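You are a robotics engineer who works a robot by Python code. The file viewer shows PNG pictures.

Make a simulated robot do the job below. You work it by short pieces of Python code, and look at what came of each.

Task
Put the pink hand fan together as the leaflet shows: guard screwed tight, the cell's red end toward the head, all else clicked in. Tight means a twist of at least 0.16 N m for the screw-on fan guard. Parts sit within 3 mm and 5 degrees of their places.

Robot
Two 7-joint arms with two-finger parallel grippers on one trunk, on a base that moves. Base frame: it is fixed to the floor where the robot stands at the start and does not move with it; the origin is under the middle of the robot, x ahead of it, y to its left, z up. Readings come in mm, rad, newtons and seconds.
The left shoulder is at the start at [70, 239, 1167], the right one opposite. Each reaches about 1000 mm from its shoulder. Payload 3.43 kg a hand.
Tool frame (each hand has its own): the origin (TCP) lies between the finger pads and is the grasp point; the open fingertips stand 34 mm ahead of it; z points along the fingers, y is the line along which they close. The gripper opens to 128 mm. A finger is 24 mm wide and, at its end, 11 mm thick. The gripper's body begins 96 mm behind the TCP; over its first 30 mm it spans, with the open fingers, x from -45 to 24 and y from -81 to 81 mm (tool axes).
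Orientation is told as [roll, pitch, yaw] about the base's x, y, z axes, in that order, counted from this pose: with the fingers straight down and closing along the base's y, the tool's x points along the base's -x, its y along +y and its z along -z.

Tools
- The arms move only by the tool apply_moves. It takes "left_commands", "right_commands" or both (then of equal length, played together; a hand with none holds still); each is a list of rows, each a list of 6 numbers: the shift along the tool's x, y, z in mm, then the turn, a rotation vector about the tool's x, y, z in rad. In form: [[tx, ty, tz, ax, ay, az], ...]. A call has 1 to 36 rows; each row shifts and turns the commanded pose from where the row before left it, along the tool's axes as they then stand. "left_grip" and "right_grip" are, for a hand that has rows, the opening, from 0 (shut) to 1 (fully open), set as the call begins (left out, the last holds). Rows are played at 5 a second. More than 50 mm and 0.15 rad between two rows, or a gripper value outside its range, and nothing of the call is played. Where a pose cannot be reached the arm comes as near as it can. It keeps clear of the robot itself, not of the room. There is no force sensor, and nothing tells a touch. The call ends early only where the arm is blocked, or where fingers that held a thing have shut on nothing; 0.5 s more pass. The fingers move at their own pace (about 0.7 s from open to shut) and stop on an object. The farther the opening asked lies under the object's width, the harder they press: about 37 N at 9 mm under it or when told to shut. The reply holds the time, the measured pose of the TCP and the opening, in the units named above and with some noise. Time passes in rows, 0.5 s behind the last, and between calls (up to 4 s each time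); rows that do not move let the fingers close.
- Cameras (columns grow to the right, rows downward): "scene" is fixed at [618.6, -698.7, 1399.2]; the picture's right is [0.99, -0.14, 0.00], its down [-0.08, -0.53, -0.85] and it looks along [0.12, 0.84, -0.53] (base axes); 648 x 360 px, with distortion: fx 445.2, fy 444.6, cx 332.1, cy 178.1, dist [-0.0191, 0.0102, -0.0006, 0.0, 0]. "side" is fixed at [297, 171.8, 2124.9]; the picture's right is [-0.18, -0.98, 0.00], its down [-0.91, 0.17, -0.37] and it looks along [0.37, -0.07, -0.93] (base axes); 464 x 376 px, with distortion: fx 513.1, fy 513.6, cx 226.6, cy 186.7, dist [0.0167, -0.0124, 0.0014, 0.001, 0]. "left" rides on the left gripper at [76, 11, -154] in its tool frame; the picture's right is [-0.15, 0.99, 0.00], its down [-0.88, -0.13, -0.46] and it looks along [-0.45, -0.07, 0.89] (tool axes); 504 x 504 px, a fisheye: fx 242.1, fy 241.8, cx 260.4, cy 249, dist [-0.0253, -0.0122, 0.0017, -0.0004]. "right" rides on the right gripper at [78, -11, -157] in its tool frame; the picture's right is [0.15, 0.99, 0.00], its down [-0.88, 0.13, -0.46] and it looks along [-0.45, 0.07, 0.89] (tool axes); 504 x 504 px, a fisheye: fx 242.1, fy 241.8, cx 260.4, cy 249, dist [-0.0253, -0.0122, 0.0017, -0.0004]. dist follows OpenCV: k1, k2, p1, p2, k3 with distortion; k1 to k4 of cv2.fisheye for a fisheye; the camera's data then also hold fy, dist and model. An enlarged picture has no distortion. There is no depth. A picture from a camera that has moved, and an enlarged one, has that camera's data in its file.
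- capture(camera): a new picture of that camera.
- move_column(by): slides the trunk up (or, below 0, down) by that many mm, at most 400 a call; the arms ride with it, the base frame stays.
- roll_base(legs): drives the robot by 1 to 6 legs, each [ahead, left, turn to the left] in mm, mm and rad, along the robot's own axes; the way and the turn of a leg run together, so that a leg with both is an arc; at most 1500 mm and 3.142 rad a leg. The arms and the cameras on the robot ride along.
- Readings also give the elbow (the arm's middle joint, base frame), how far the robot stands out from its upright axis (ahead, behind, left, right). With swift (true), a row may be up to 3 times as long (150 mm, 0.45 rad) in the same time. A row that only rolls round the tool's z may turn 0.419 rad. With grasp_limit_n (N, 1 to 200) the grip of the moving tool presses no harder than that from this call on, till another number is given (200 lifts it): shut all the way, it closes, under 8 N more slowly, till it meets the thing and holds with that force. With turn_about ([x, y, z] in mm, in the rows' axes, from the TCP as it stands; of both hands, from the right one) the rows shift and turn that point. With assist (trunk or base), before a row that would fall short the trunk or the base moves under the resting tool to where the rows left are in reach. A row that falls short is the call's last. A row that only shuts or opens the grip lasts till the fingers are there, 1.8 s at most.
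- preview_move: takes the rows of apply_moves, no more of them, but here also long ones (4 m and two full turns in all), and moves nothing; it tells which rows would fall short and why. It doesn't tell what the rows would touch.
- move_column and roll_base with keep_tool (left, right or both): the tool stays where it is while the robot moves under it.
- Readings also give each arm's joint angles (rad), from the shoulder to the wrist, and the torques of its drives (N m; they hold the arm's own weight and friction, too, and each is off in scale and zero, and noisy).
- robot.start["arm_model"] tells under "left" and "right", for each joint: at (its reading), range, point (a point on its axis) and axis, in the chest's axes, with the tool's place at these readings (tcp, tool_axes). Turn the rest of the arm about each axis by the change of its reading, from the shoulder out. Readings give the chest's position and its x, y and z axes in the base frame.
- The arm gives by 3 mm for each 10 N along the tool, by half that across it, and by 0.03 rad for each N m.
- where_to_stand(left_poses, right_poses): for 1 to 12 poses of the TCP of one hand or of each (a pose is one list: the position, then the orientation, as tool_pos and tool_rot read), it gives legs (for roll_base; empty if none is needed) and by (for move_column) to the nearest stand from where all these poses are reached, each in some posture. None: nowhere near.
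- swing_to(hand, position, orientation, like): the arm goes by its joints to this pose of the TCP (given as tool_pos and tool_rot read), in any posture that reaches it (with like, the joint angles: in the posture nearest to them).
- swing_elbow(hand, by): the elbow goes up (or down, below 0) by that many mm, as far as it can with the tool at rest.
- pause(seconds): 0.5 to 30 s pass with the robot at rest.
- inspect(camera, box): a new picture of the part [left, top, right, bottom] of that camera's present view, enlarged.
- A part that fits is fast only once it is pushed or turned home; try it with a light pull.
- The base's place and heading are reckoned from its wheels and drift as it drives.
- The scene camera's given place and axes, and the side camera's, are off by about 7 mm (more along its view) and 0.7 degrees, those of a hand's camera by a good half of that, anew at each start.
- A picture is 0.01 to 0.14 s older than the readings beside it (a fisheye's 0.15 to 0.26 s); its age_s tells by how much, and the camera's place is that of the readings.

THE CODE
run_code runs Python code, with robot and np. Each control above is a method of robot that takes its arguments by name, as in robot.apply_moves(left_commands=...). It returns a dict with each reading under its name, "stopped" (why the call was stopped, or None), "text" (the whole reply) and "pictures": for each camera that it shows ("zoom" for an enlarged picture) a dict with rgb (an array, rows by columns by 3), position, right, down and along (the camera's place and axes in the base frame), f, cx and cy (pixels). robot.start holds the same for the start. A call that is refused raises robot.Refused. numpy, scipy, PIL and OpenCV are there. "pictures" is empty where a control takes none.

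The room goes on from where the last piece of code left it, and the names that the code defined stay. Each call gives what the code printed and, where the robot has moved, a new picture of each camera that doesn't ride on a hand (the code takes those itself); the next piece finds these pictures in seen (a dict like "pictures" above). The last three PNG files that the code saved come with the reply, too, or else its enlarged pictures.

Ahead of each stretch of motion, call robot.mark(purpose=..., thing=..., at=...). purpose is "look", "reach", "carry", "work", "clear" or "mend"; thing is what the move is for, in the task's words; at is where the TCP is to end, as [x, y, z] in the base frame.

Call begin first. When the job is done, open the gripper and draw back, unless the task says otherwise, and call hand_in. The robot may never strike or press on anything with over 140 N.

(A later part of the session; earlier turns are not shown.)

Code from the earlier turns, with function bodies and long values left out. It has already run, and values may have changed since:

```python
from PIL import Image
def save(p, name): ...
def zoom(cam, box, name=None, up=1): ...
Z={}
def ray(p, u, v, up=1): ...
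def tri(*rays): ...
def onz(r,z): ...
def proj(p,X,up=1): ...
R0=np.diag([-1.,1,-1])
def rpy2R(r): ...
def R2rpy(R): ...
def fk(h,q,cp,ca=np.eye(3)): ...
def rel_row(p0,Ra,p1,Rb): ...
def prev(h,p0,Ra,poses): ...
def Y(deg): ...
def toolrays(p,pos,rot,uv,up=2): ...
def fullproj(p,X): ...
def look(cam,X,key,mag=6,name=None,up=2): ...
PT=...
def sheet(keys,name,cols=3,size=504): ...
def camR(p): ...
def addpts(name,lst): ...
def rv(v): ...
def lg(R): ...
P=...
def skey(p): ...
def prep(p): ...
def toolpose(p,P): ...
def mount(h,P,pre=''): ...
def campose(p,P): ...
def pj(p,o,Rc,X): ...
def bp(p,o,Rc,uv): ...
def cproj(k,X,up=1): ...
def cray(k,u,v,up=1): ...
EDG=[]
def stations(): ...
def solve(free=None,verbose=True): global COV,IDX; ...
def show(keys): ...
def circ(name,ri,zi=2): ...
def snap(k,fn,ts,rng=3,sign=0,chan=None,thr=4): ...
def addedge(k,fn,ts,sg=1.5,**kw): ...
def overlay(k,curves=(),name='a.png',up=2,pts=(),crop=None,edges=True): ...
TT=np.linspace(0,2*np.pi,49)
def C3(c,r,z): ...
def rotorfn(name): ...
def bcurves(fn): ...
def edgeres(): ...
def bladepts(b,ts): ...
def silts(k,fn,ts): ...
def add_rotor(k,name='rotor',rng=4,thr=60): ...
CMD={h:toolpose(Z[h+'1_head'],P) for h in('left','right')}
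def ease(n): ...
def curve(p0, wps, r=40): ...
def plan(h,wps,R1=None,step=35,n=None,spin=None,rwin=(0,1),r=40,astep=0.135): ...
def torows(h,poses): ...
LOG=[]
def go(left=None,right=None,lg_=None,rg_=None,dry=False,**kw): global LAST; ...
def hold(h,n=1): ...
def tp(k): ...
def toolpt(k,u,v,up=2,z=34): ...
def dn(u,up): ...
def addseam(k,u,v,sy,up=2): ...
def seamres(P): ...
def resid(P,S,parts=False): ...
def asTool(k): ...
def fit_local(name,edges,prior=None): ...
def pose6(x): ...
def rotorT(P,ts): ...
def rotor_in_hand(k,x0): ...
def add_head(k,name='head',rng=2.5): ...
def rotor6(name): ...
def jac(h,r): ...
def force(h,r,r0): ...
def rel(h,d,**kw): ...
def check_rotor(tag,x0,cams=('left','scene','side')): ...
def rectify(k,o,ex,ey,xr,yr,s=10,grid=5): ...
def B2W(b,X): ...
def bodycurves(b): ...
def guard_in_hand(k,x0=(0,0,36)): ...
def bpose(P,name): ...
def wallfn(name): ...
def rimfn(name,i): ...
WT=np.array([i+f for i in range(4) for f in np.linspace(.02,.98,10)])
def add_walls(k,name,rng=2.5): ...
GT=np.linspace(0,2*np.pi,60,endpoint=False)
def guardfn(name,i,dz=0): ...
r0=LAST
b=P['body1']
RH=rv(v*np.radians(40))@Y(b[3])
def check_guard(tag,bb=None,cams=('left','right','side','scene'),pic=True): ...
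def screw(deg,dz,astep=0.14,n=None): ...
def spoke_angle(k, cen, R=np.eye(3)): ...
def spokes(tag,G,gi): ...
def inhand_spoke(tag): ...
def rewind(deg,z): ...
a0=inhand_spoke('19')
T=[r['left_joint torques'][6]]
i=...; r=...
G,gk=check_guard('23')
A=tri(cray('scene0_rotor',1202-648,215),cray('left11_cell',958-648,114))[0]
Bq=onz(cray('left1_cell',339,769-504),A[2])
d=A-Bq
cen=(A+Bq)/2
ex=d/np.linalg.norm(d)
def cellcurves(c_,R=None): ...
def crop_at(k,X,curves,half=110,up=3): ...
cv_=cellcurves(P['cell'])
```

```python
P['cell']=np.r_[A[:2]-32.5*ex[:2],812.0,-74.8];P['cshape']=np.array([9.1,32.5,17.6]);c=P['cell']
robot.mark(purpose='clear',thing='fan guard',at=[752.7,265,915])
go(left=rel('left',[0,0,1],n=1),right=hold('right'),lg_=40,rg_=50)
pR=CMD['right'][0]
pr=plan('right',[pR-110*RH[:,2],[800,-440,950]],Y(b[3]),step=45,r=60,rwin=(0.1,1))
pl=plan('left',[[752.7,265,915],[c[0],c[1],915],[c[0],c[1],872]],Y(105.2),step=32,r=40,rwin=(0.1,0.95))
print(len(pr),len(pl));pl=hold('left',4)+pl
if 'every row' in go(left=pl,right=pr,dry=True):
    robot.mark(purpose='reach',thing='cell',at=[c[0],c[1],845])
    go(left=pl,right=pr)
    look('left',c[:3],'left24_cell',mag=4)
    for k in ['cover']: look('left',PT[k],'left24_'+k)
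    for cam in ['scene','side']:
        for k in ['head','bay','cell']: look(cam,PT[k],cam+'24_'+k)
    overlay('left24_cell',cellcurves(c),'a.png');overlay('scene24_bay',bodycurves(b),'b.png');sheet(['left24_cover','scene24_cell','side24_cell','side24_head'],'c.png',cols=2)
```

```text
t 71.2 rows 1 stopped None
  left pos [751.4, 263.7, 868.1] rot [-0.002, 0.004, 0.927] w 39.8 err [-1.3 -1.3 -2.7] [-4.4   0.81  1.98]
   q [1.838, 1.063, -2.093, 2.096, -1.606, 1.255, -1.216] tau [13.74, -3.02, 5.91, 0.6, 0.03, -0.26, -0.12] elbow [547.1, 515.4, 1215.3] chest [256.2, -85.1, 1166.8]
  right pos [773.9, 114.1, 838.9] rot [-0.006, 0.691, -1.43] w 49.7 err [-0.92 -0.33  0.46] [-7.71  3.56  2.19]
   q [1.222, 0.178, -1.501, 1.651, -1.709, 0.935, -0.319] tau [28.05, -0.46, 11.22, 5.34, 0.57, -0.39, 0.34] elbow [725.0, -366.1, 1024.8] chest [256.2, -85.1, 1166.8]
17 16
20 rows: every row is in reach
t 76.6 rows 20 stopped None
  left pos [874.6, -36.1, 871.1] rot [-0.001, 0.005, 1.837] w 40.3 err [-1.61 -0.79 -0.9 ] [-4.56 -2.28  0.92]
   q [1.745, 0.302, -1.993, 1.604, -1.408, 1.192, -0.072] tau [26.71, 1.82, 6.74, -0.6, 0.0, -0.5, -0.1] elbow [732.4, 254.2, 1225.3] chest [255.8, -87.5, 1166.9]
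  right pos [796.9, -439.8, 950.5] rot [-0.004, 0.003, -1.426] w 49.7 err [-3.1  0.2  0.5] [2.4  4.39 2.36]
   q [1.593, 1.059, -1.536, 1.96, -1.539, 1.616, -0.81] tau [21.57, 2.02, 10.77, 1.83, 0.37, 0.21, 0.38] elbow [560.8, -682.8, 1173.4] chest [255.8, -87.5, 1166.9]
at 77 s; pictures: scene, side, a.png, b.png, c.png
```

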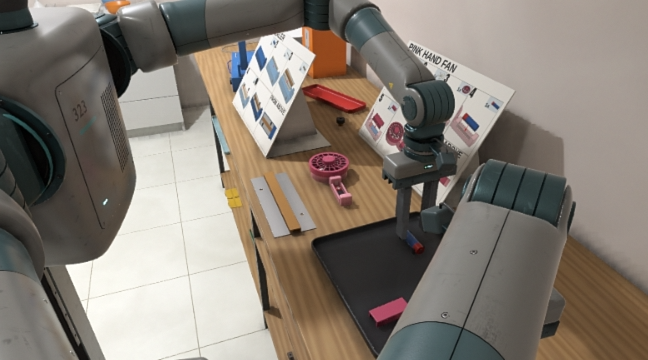

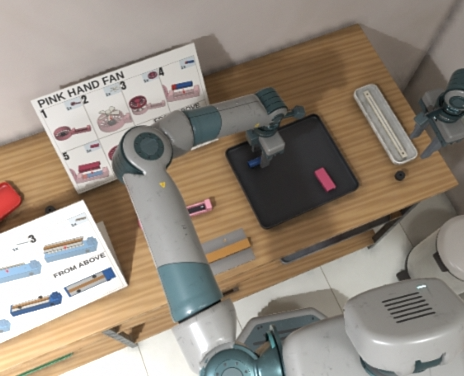

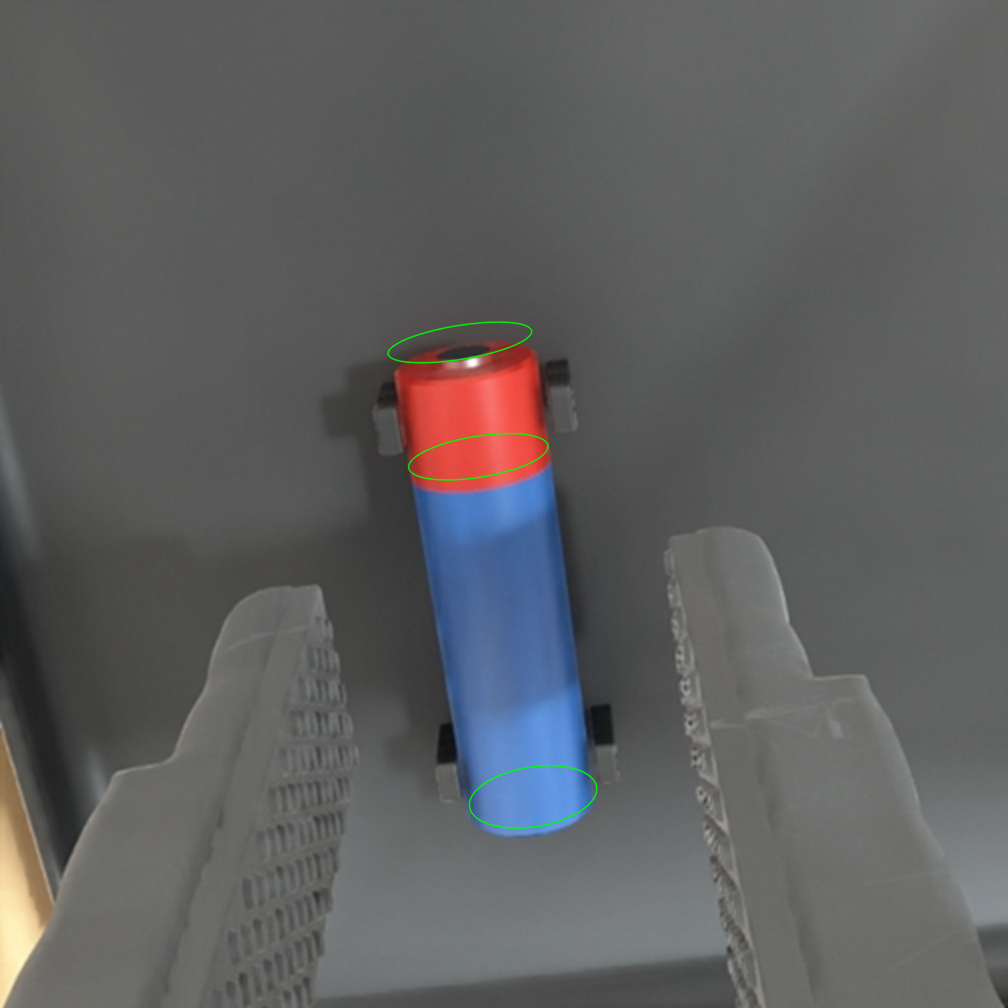

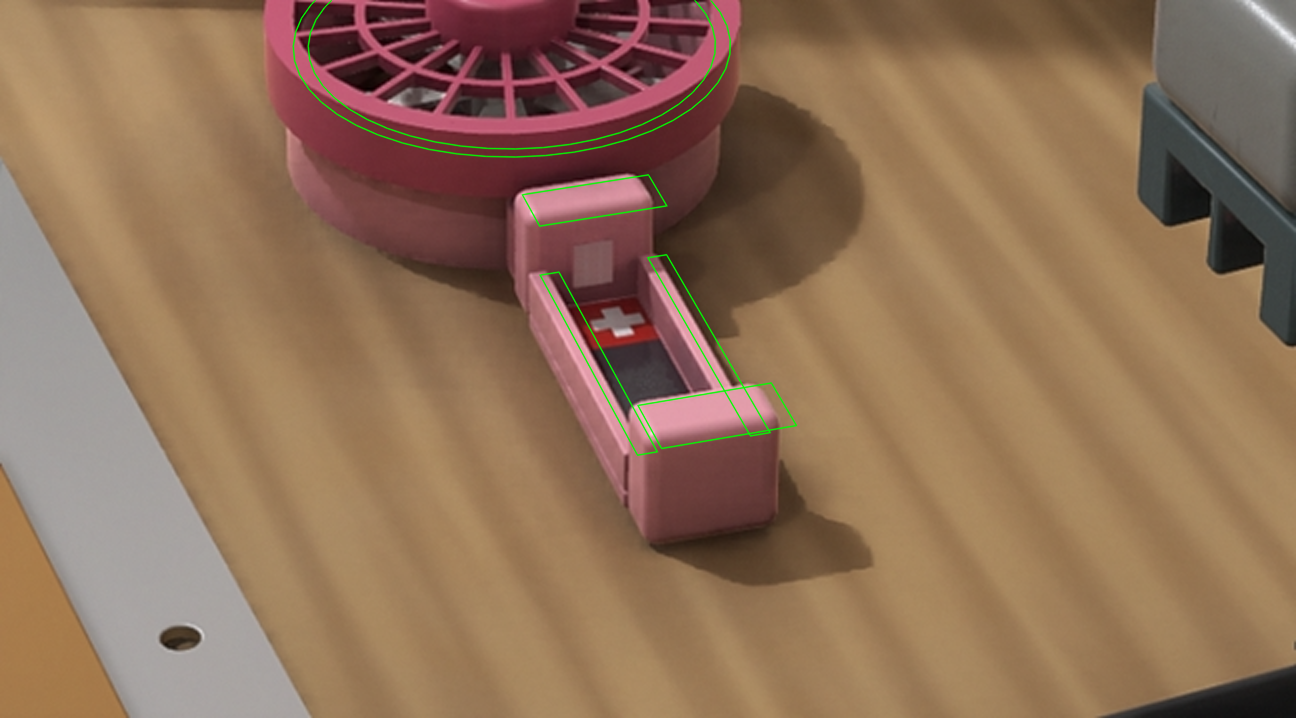

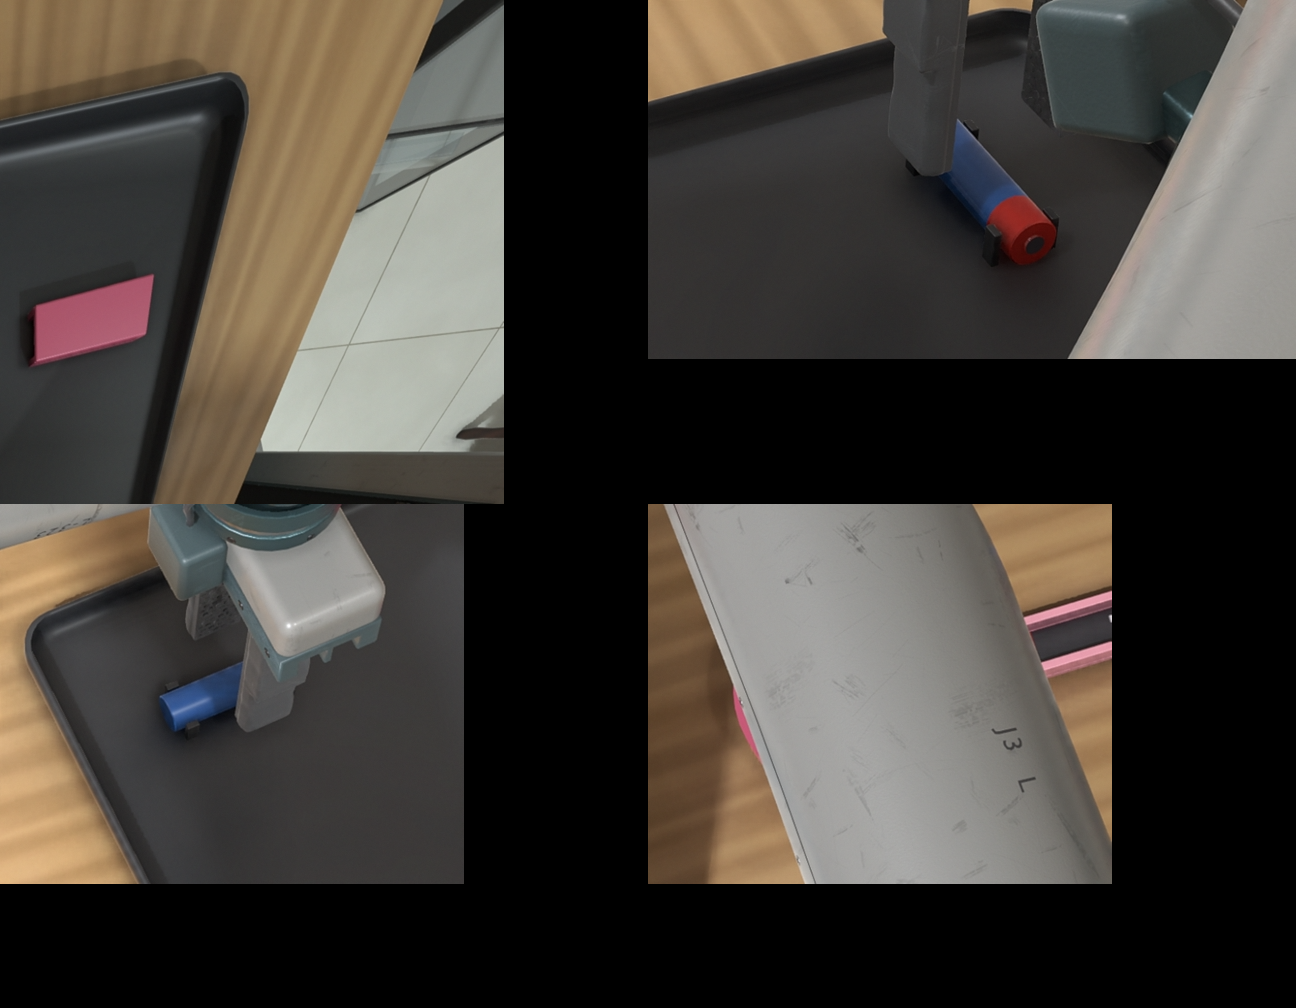

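```python
P['cell']=np.r_[P['cell'][:4],0.];P['cshape']=np.array([9.1,32.2,31.0])
def cellR(x,F): return F@rv([0,0,np.radians(x[3])])@rv([0,np.radians(x[4]),0])
def cellfn(name,k,F=np.eye(3)):
    o=campose(Z[k],P)[0];x=P[name];oc=cellR(x,F).T@(o-x[:3]);a0=np.arctan2(oc[2],oc[1]);da=np.arccos(9.1/np.hypot(oc[1],oc[2]))
    def fn(P,ts):
        r_,Lb,Lr=P['cshape'];i=np.floor(ts).astype(int);f=ts%1;g_=(f-.5)*2*1.0
        xs=np.choose(i,[-29+f*57,28-f*57,17.6+0*f,-Lb+0*f,Lr+0*f])
        an=np.choose(i,[a0+da+0*f,a0-da+0*f,a0-g_,a0+g_ if oc[0]>-32 else a0+np.pi-g_,a0-g_ if oc[0]<31 else a0+np.pi+g_])
        rr=np.where(i>2,r_-.5,r_);x=P[name]
        return np.c_[xs,rr*np.cos(an),rr*np.sin(an)]@cellR(x,F).T+x[:3]
    return fn
def celledges(name,k,rng,F=np.eye(3),segs=(0,1,2,3,4)):
    fn=cellfn(name,k,F);e=[];L=np.linspace
    for sg,ts,ch in[(0,L(.02,.78,12),[-1,0,1]),(0,L(.86,.98,3),[1,0,-1]),(1,1+L(.22,.98,12),[-1,0,1]),(1,1+L(.02,.14,3),[1,0,-1]),(2,2+L(.02,.98,10),[-1,0,1]),(3,3+L(.02,.98,10),[-1,0,1]),(4,4+L(.02,.98,10),[1,0,-1])]:
        if sg not in segs: continue
        s=snap(k,fn,ts,rng=rng,sign=-1,chan=ch,thr=6)
        if len(s[0]): e.append((k,fn)+s)
    return e
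def cellcv(name,k,F=np.eye(3)):
    fn=cellfn(name,k,F);return [fn(P,i+np.linspace(0,.999,12)) for i in range(5)]
addpts('c1',[('left24_cover',35,361)]);addpts('c2',[('left24_cover',36,306)]);addpts('c3',[('left24_cover',154,275)]);addpts('c4',[('left24_cover',146,333)])
s=skey(Z['left24_cell']);P[s]=np.zeros(6);n0=len(EDG)
for rng in(8,3):
    del EDG[n0:]
    for k in['scene0_cell','side0_cell','left1_cell','left2_cell','left24_cell']: EDG.extend([e+(1.5,) for e in celledges('cell',k,rng if k=='left24_cell' else 3,segs=(0,1,2,4) if k=='left2_cell' else range(5))])
    solve(free=['cell','cshape',s],verbose=False)
solve();show(['cell','cshape','head','body1','bshape','left',s]);t,R=tp('left24_cell');c=P['cell'];print('cell in tool',R.T@(c[:3]-t))
Image.fromarray(np.vstack([np.hstack([crop_at(k,c[:3],cellcv('cell',k),130) for k in ks]) for ks in(['scene0_cell','side0_cell'],['left1_cell','left24_cell'])])).save('a.png')
print('button',cellR(c,np.eye(3)).T@(tri(cray('scene0_rotor',1202-648,215),cray('left11_cell',958-648,114),cray('left24_cell',464,352,2))[0]-c[:3]))
```

```text
rms pts 0.6586583417951346 fing 0.5213380871344302
  out ('c1', 'side0_cover', 171, 144) [ 1.59 -2.02]
  out ('hub', 'side0_rotor', 234, 186) [-2.19  0.27]
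cell [876.2  -34.68 812.67 -75.13  -0.21] +- [0.18 0.18 0.41 0.16 0.29]
cshape [ 8.9  32.3  31.72] +- [0.04 0.16 0.1 ]
head [752.19 265.43 827.83  45.91  42.74] +- [0.23 0.22 0.41 0.05 0.05]
body1 [751.7  264.73 800.24 -81.81] +- [0.24 0.25 0.43 0.09]
bshape [12.18  9.4  13.47] +- [0.24 0.05 0.05]
left [ 8.09  3.46 -7.43  0.48  1.68 -3.58] +- [0.3  0.22 0.37 0.89 1.22 0.8 ]
S_left_76.6 [ 0.17 -0.34 -0.94 -1.35 -1.78  1.38] +- [0.2  0.22 0.29 1.28 1.32 1.22]
left24_cell tool [874.77 -36.44 870.16] rpy mrad [  -2.36    6.77 1838.37] tips [874.91 -36.64 836.16]
cell in tool [-1.71 -1.71 57.48]
button [32.73 -0.14 -0.02]
at 77 s; pictures: a.png
```

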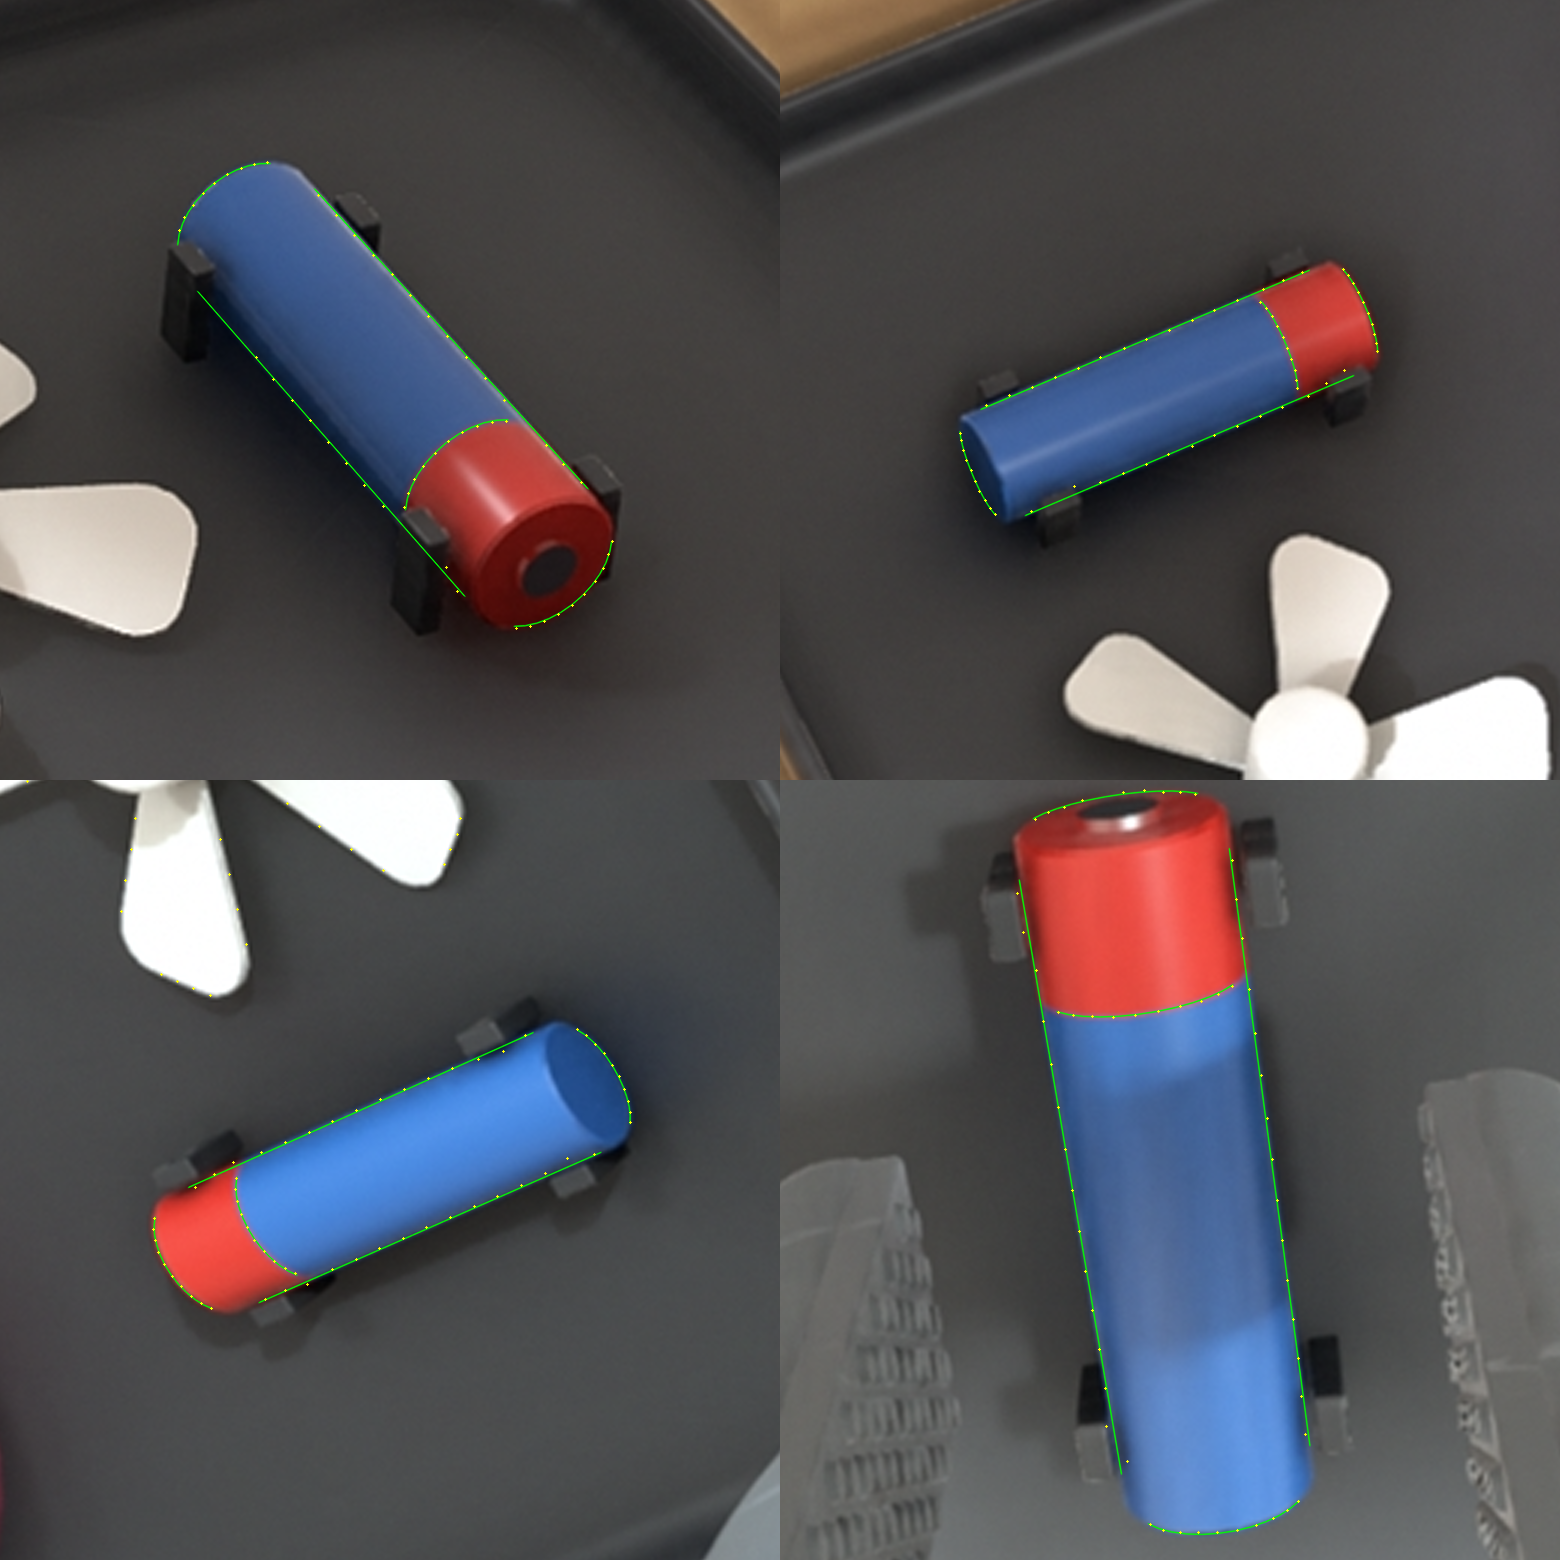

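```python
def cell_in_hand(k,x0,sig=(9,9,3,5,2)):
    kt=asTool(k);P['_c']=np.array(x0,float)
    for rng in(9,4,2.5): o=fit_local('_c',celledges('_c',kt,rng,R0),(np.array(x0,float),np.array(sig,float)))
    print('cell in hand',*o);im=overlay(kt,cellcv('_c',kt,R0),None,2);return P.pop('_c'),im
r=go(left=plan('left',[[876.6,-34.5,846.0]],Y(104.8),step=8))
look('left',c[:3],'left25_cell',mag=4);look('scene',c[:3],'scene25_cell',name='b.png',up=2.5);look('side',c[:3],'side25_cell',name='c.png',up=2.5)
c25,im=cell_in_hand('left25_cell',[0,0,32.7,180,0]);Image.fromarray(im).save('a.png')
```

```text
t 78.2 rows 6 stopped None
  left pos [877.6, -33.8, 845.6] rot [0.0, 0.004, 1.831] w 40.3 err [ 1.   0.7 -0.4] [-3.87 -1.03  1.89]
   q [1.707, 0.295, -2.009, 1.585, -1.44, 1.168, -0.08] tau [25.1, 1.06, 8.17, -1.53, -0.07, -0.37, -0.16] elbow [735.7, 249.1, 1213.1] chest [255.7, -87.5, 1166.9]
cell in hand [ -0.28  -0.86  33.23 179.85  -0.09] [0.19 0.06 0.43 0.16 0.34] 0.1655529368850173 64
at 78 s; pictures: scene, side, b.png, c.png, a.png
```

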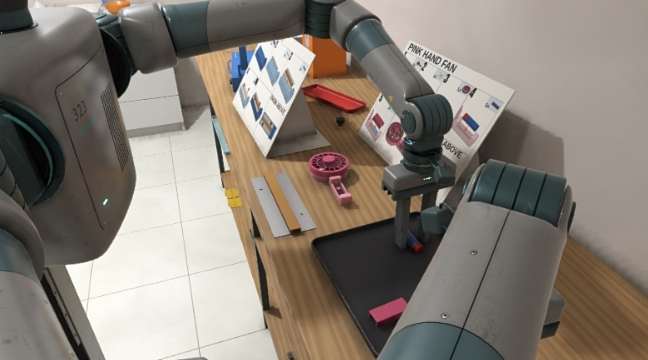

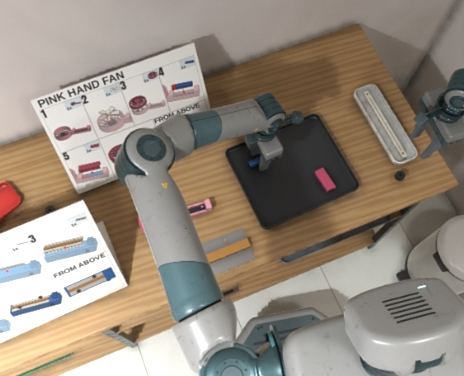

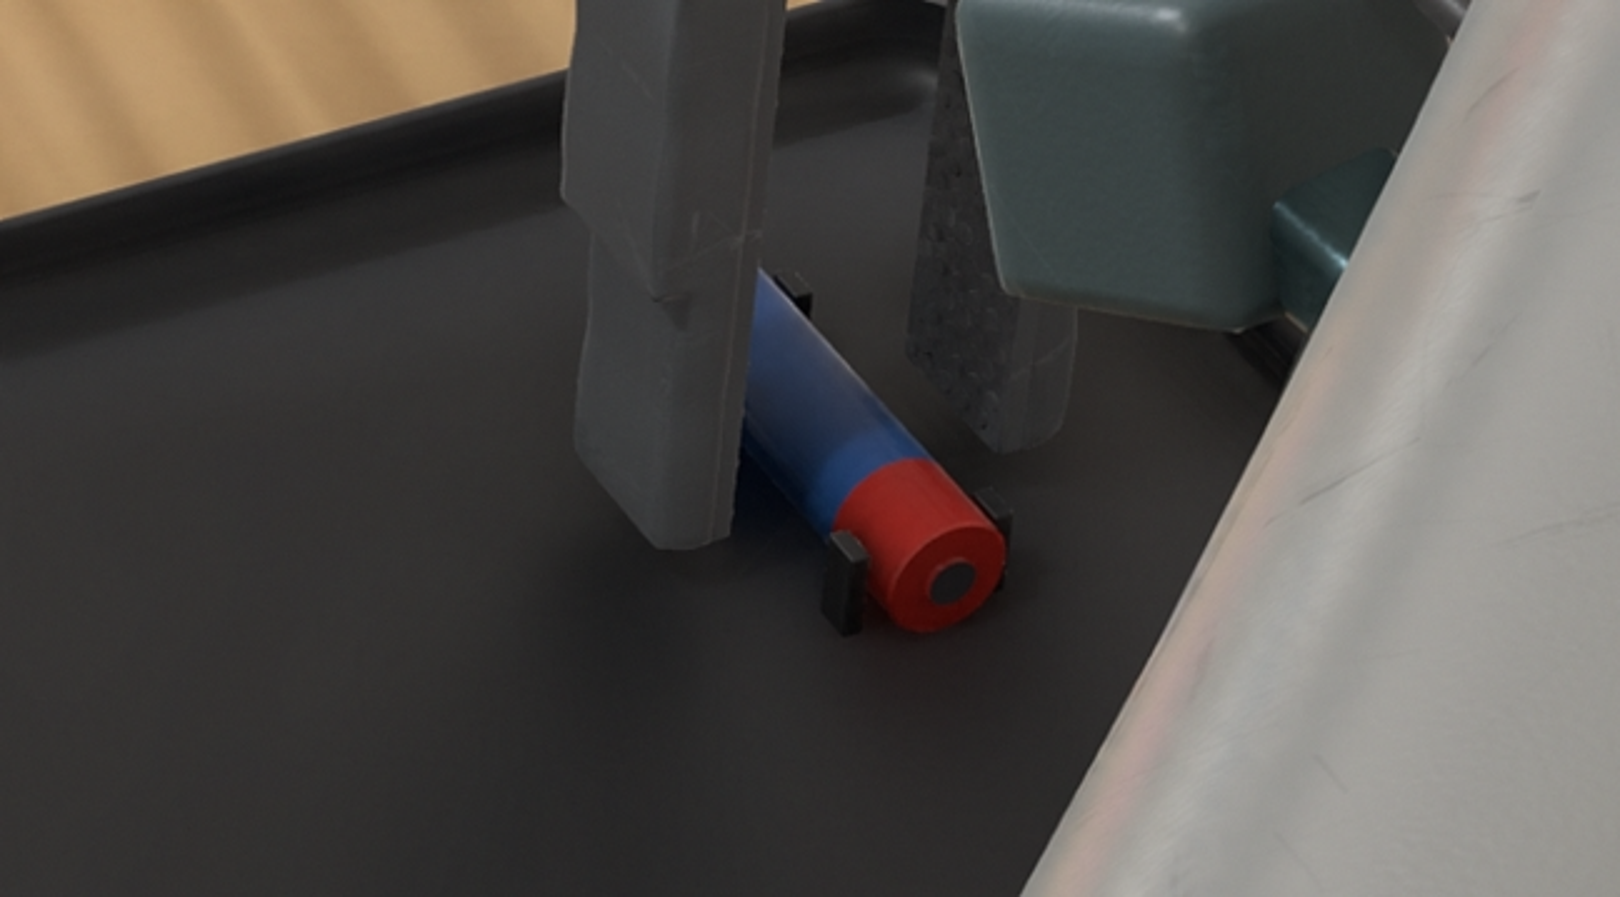

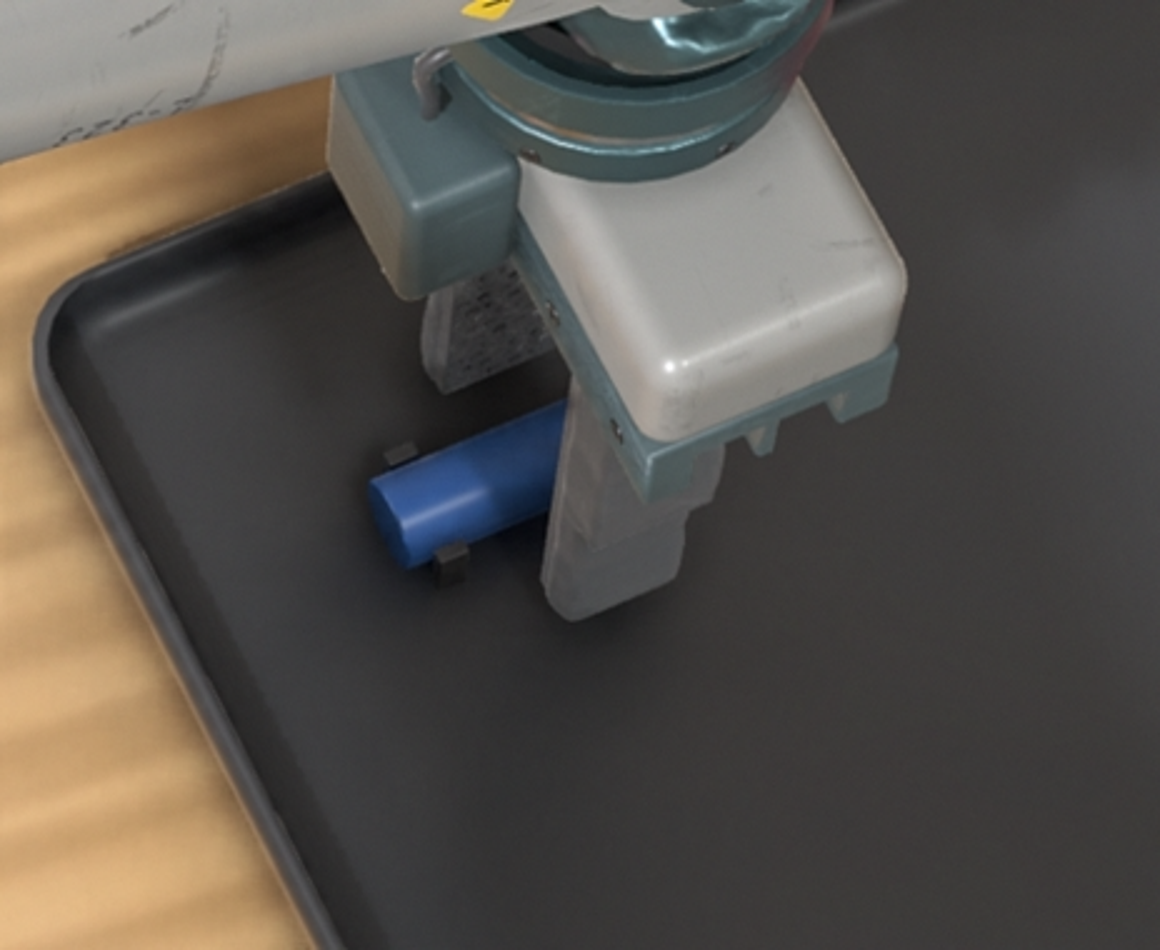

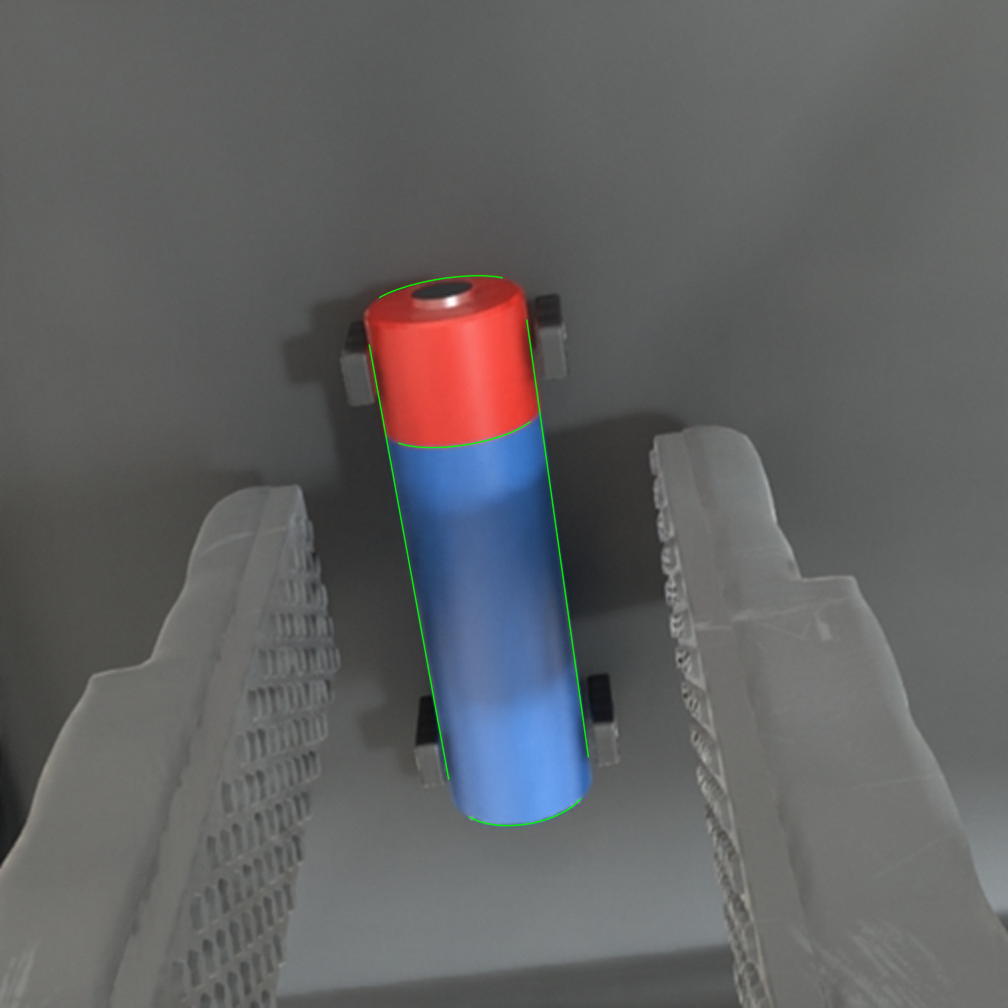

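```python
r=go(left=rel('left',[-0.6,-0.2,-0.6],n=1)*3,lg_=0,grasp_limit_n=28)
look('left',c[:3],'left26_cell',mag=4);look('scene',c[:3],'scene26_cell')
c26,im=cell_in_hand('left26_cell',[0,0,32.7,180,0]);Image.fromarray(im).save('a.png')
# bay ends from the earlier views
b0=bpose(P,'body0');u=np.array([np.cos(np.radians(b0[3])),np.sin(np.radians(b0[3])),0]);v=np.cross([0,0,1],u)
def rect_body(k,bb,z,xr,yr=(-16,16),s=20,grid=1):
    u=np.array([np.cos(np.radians(bb[3])),np.sin(np.radians(bb[3])),0]);return rectify(k,bb[:3]+[0,0,z],u,np.cross([0,0,1],u),xr,yr,s,grid)
rows=[]
for xr in[(59,75),(125,141)]:
    rows.append(np.hstack([rect_body(k,bb,12.2,xr,grid=2) for k,bb in[('left1_bay',b0),('left0_bay',b0),('left7_bay',b0),('side1_bay',b0),('right13_bay',P['body1'])]]))
Image.fromarray(np.vstack(rows)).save('b.png')
```

```text
t 79.5 rows 3 stopped None
  left pos [875.8, -34.3, 844.5] rot [0.002, -0.001, 1.828] w 16.6 err [-0.2  0.4 -0.9] [ 0.46  2.19 -1.1 ]
   q [1.705, 0.293, -2.009, 1.583, -1.438, 1.173, -0.08] tau [24.99, 0.44, 8.02, -1.36, 0.32, -0.36, -0.16] elbow [735.6, 253.0, 1210.0] chest [255.7, -87.5, 1166.9]
cell in hand [ -0.51  -0.18  31.6  179.8   -0.24] [0.19 0.1  0.44 0.23 0.34] 0.1500026651674472 46
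at 80 s; pictures: scene, side, a.png, b.png
```

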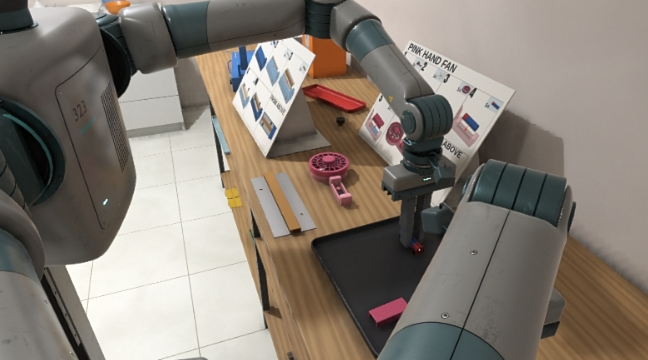

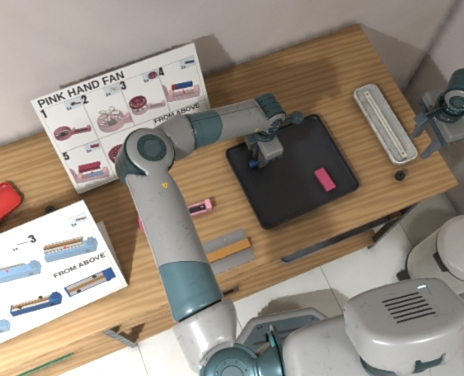

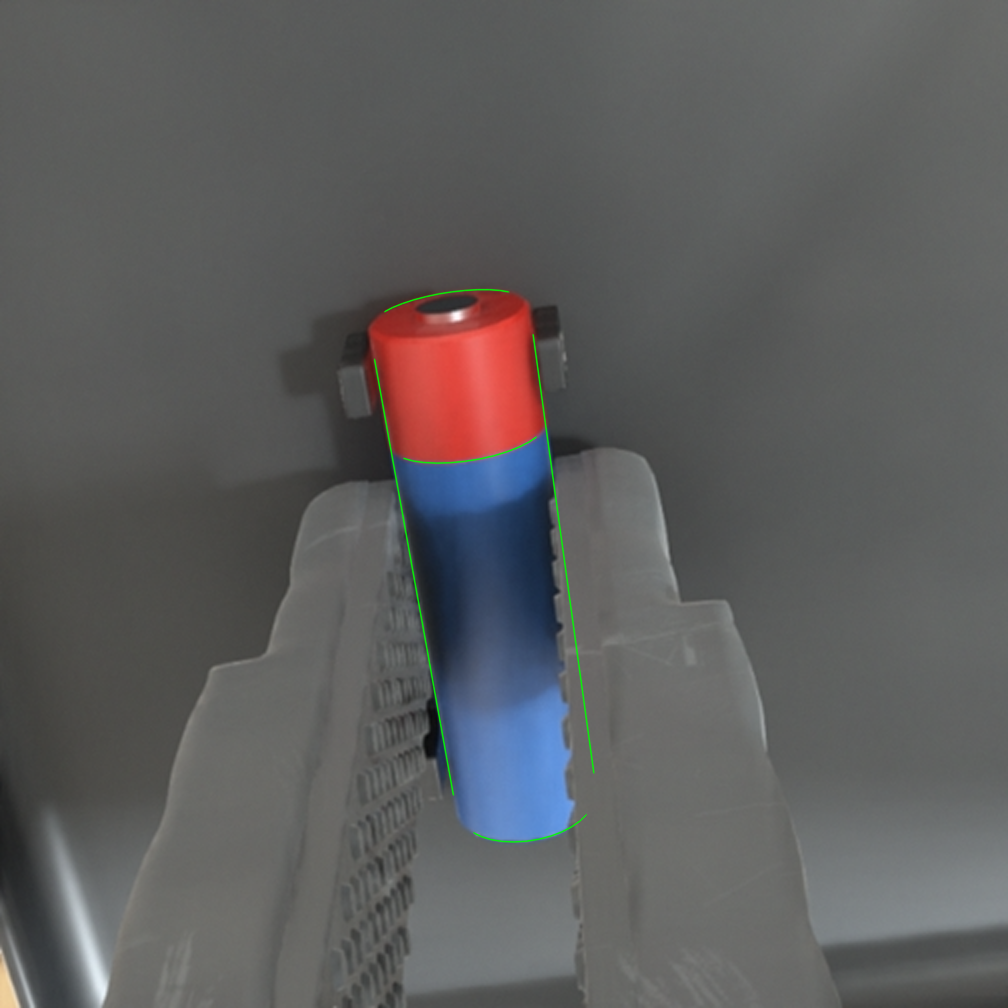

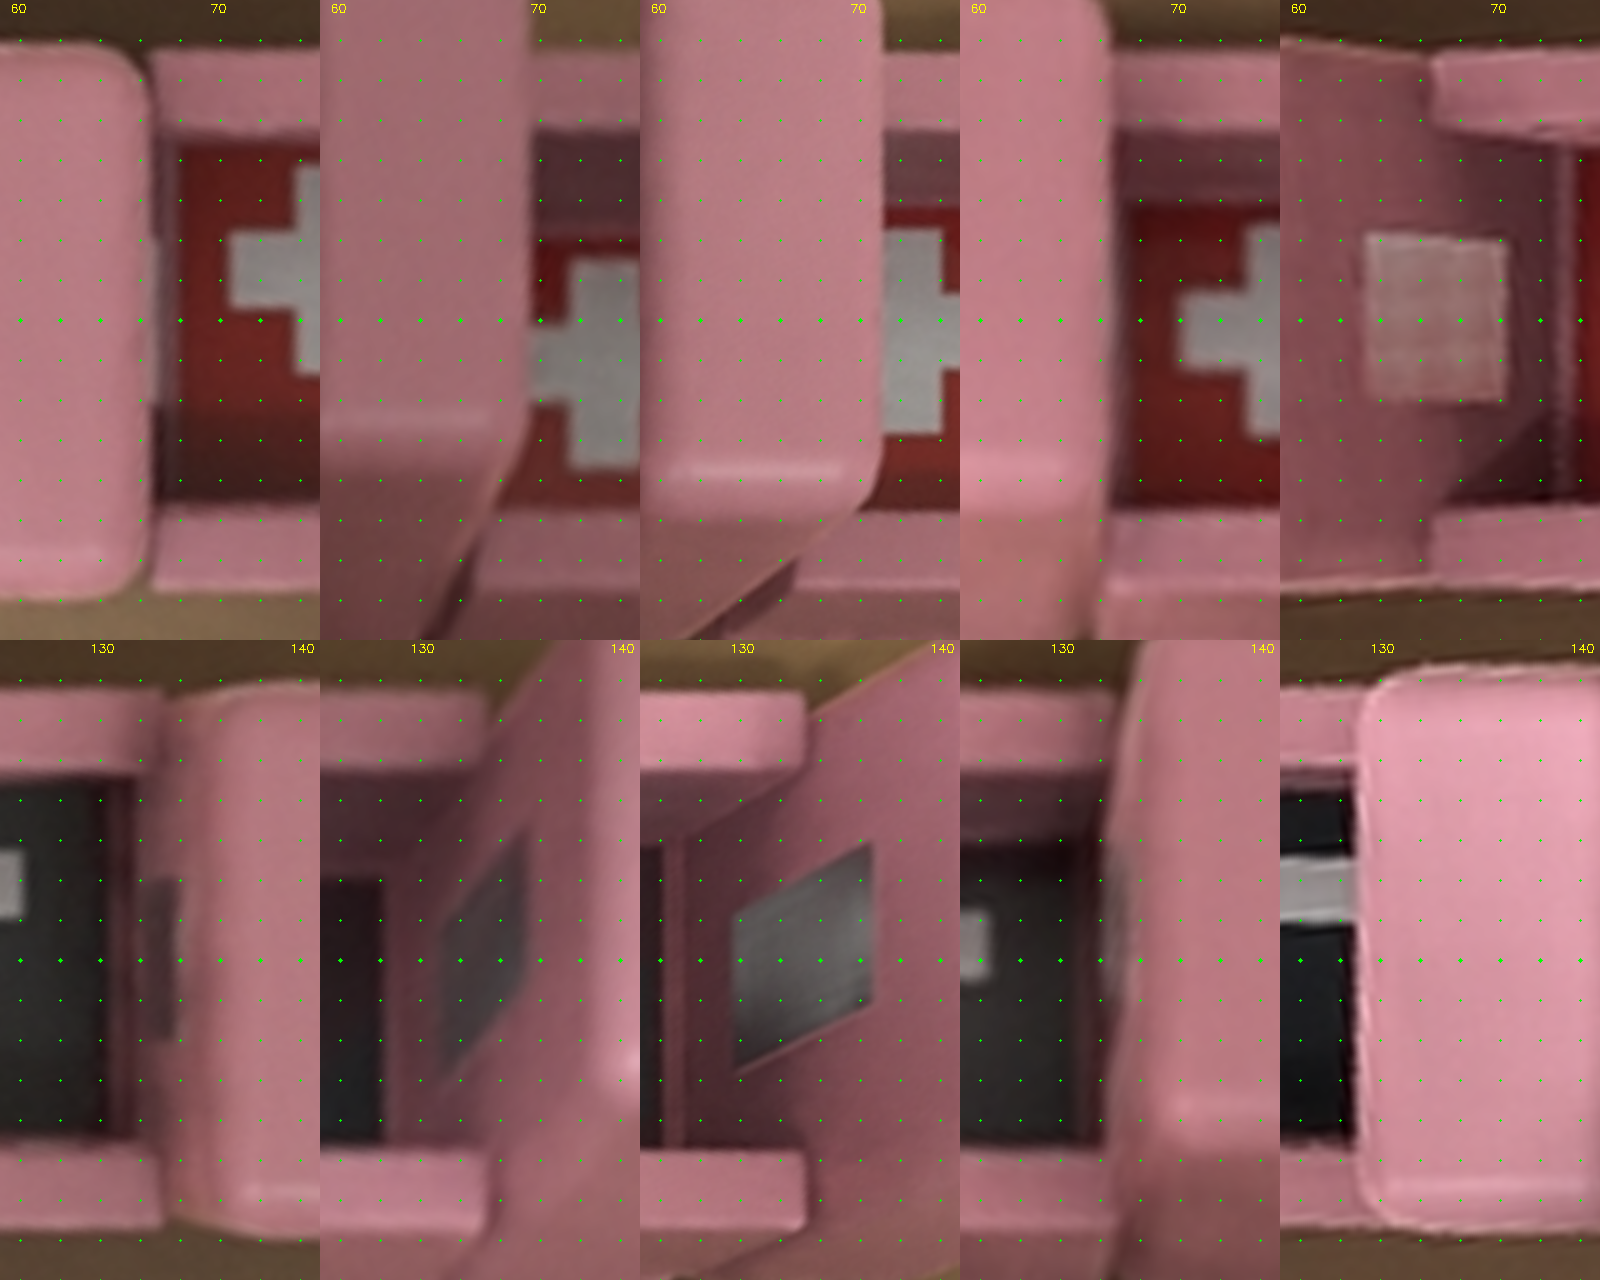

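```python
P['gb']=np.array([0,0,34.4]);P['blk']=np.array([24.5,2.5,54.4,148.2])
def gbfn(name,i):
    return lambda P,ts: B2W(bpose(P,name),np.c_[P['guard'][i]*np.cos(ts),P['guard'][i]*np.sin(ts),0*ts]+P['gb'])
def body_edges(name,k,rng):
    e=[(k,gbfn(name,4))+snap(k,gbfn(name,4),GT,rng=rng,sign=1,chan=[1,-1,0],thr=8),(k,wallfn(name))+snap(k,wallfn(name),WT,rng=rng,sign=-1,chan=[2,-1,1],thr=10)]
    return [x for x in e if len(x[2])]
P['body2']=P['body1']+[-1.6,0.3,0,-0.5]
for rng in(4,2.5,2):
    o=fit_local('body2',sum([body_edges('body2',k,rng) for k in['scene24_bay','scene24_head']],[])+body_edges('body2','side24_bay',rng)[-1:],(P['body1'],np.array([9,9,.01,5])))
print(o);b=P['body2'];BODY=b.copy()
print('plus check',rv([0,0,-np.radians(b[3])])@(onz(cray('scene24_bay',618,321,2),P['Xplus'][2])-b[:3]),rv([0,0,-np.radians(b0[3])])@(P['Xplus']-b0[:3]))
YC=b[3]+360+0.2
tg=B2W(b,[100.2,0,24.5+9+6])[0]-Y(YC)@c26[:3];print(tg)
p0=CMD['left'][0]
pl=plan('left',[[p0[0],p0[1],892],[tg[0],tg[1],895],tg+[0,0,5]],Y(YC),spin=YC-104.8,step=30,r=25,rwin=(0.07,0.97),astep=.145)+[(tg+[0,0,z],Y(YC)) for z in(2,0)]
if 'every row' in go(left=pl,dry=True):
    robot.mark(purpose='carry',thing='cell',at=list(tg-[0,0,25]))
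    go(left=pl)
    BC=B2W(b,[95,0,25])[0]
    look('left',BC,'left27_bay',mag=4);look('left',b[:3]+[0,0,34],'left27_head',mag=3.5);look('scene',BC,'scene27_bay');look('scene',b[:3]+[0,0,30],'scene27_head');look('side',BC,'side27_bay');look('side',b[:3]+[0,0,30],'side27_head');look('left',PT['plate2'],'left27_plate2')
    overlay('left27_bay',bodycurves(b),'a.png');overlay('scene27_bay',bodycurves(b),'b.png');sheet(['left27_head','left27_plate2','side27_bay'],'c.png')
```

```text
(array([749.95, 266.77, 800.24, -82.05]), array([0.08, 0.12, 0.01, 0.05]), np.float64(0.005296295784057036), 187)
plus check [76.06  2.72  3.77] [75.83  2.44  3.69]
[763.91 168.06 871.34]
29 rows: every row is in reach
t 85.7 rows 29 stopped None
  left pos [761.9, 168.7, 870.6] rot [-0.001, -0.004, -1.428] w 16.7 err [-2.01  0.64 -0.74] [-4.1   0.42  0.59]
   q [1.89, 0.812, -2.18, 2.108, -1.571, 1.136, 2.937] tau [18.51, -2.79, 6.34, 0.75, 0.15, -0.22, 0.04] elbow [623.5, 446.2, 1247.0] chest [255.3, -87.4, 1166.4]
at 86 s; pictures: scene, side, a.png, b.png, c.png
```

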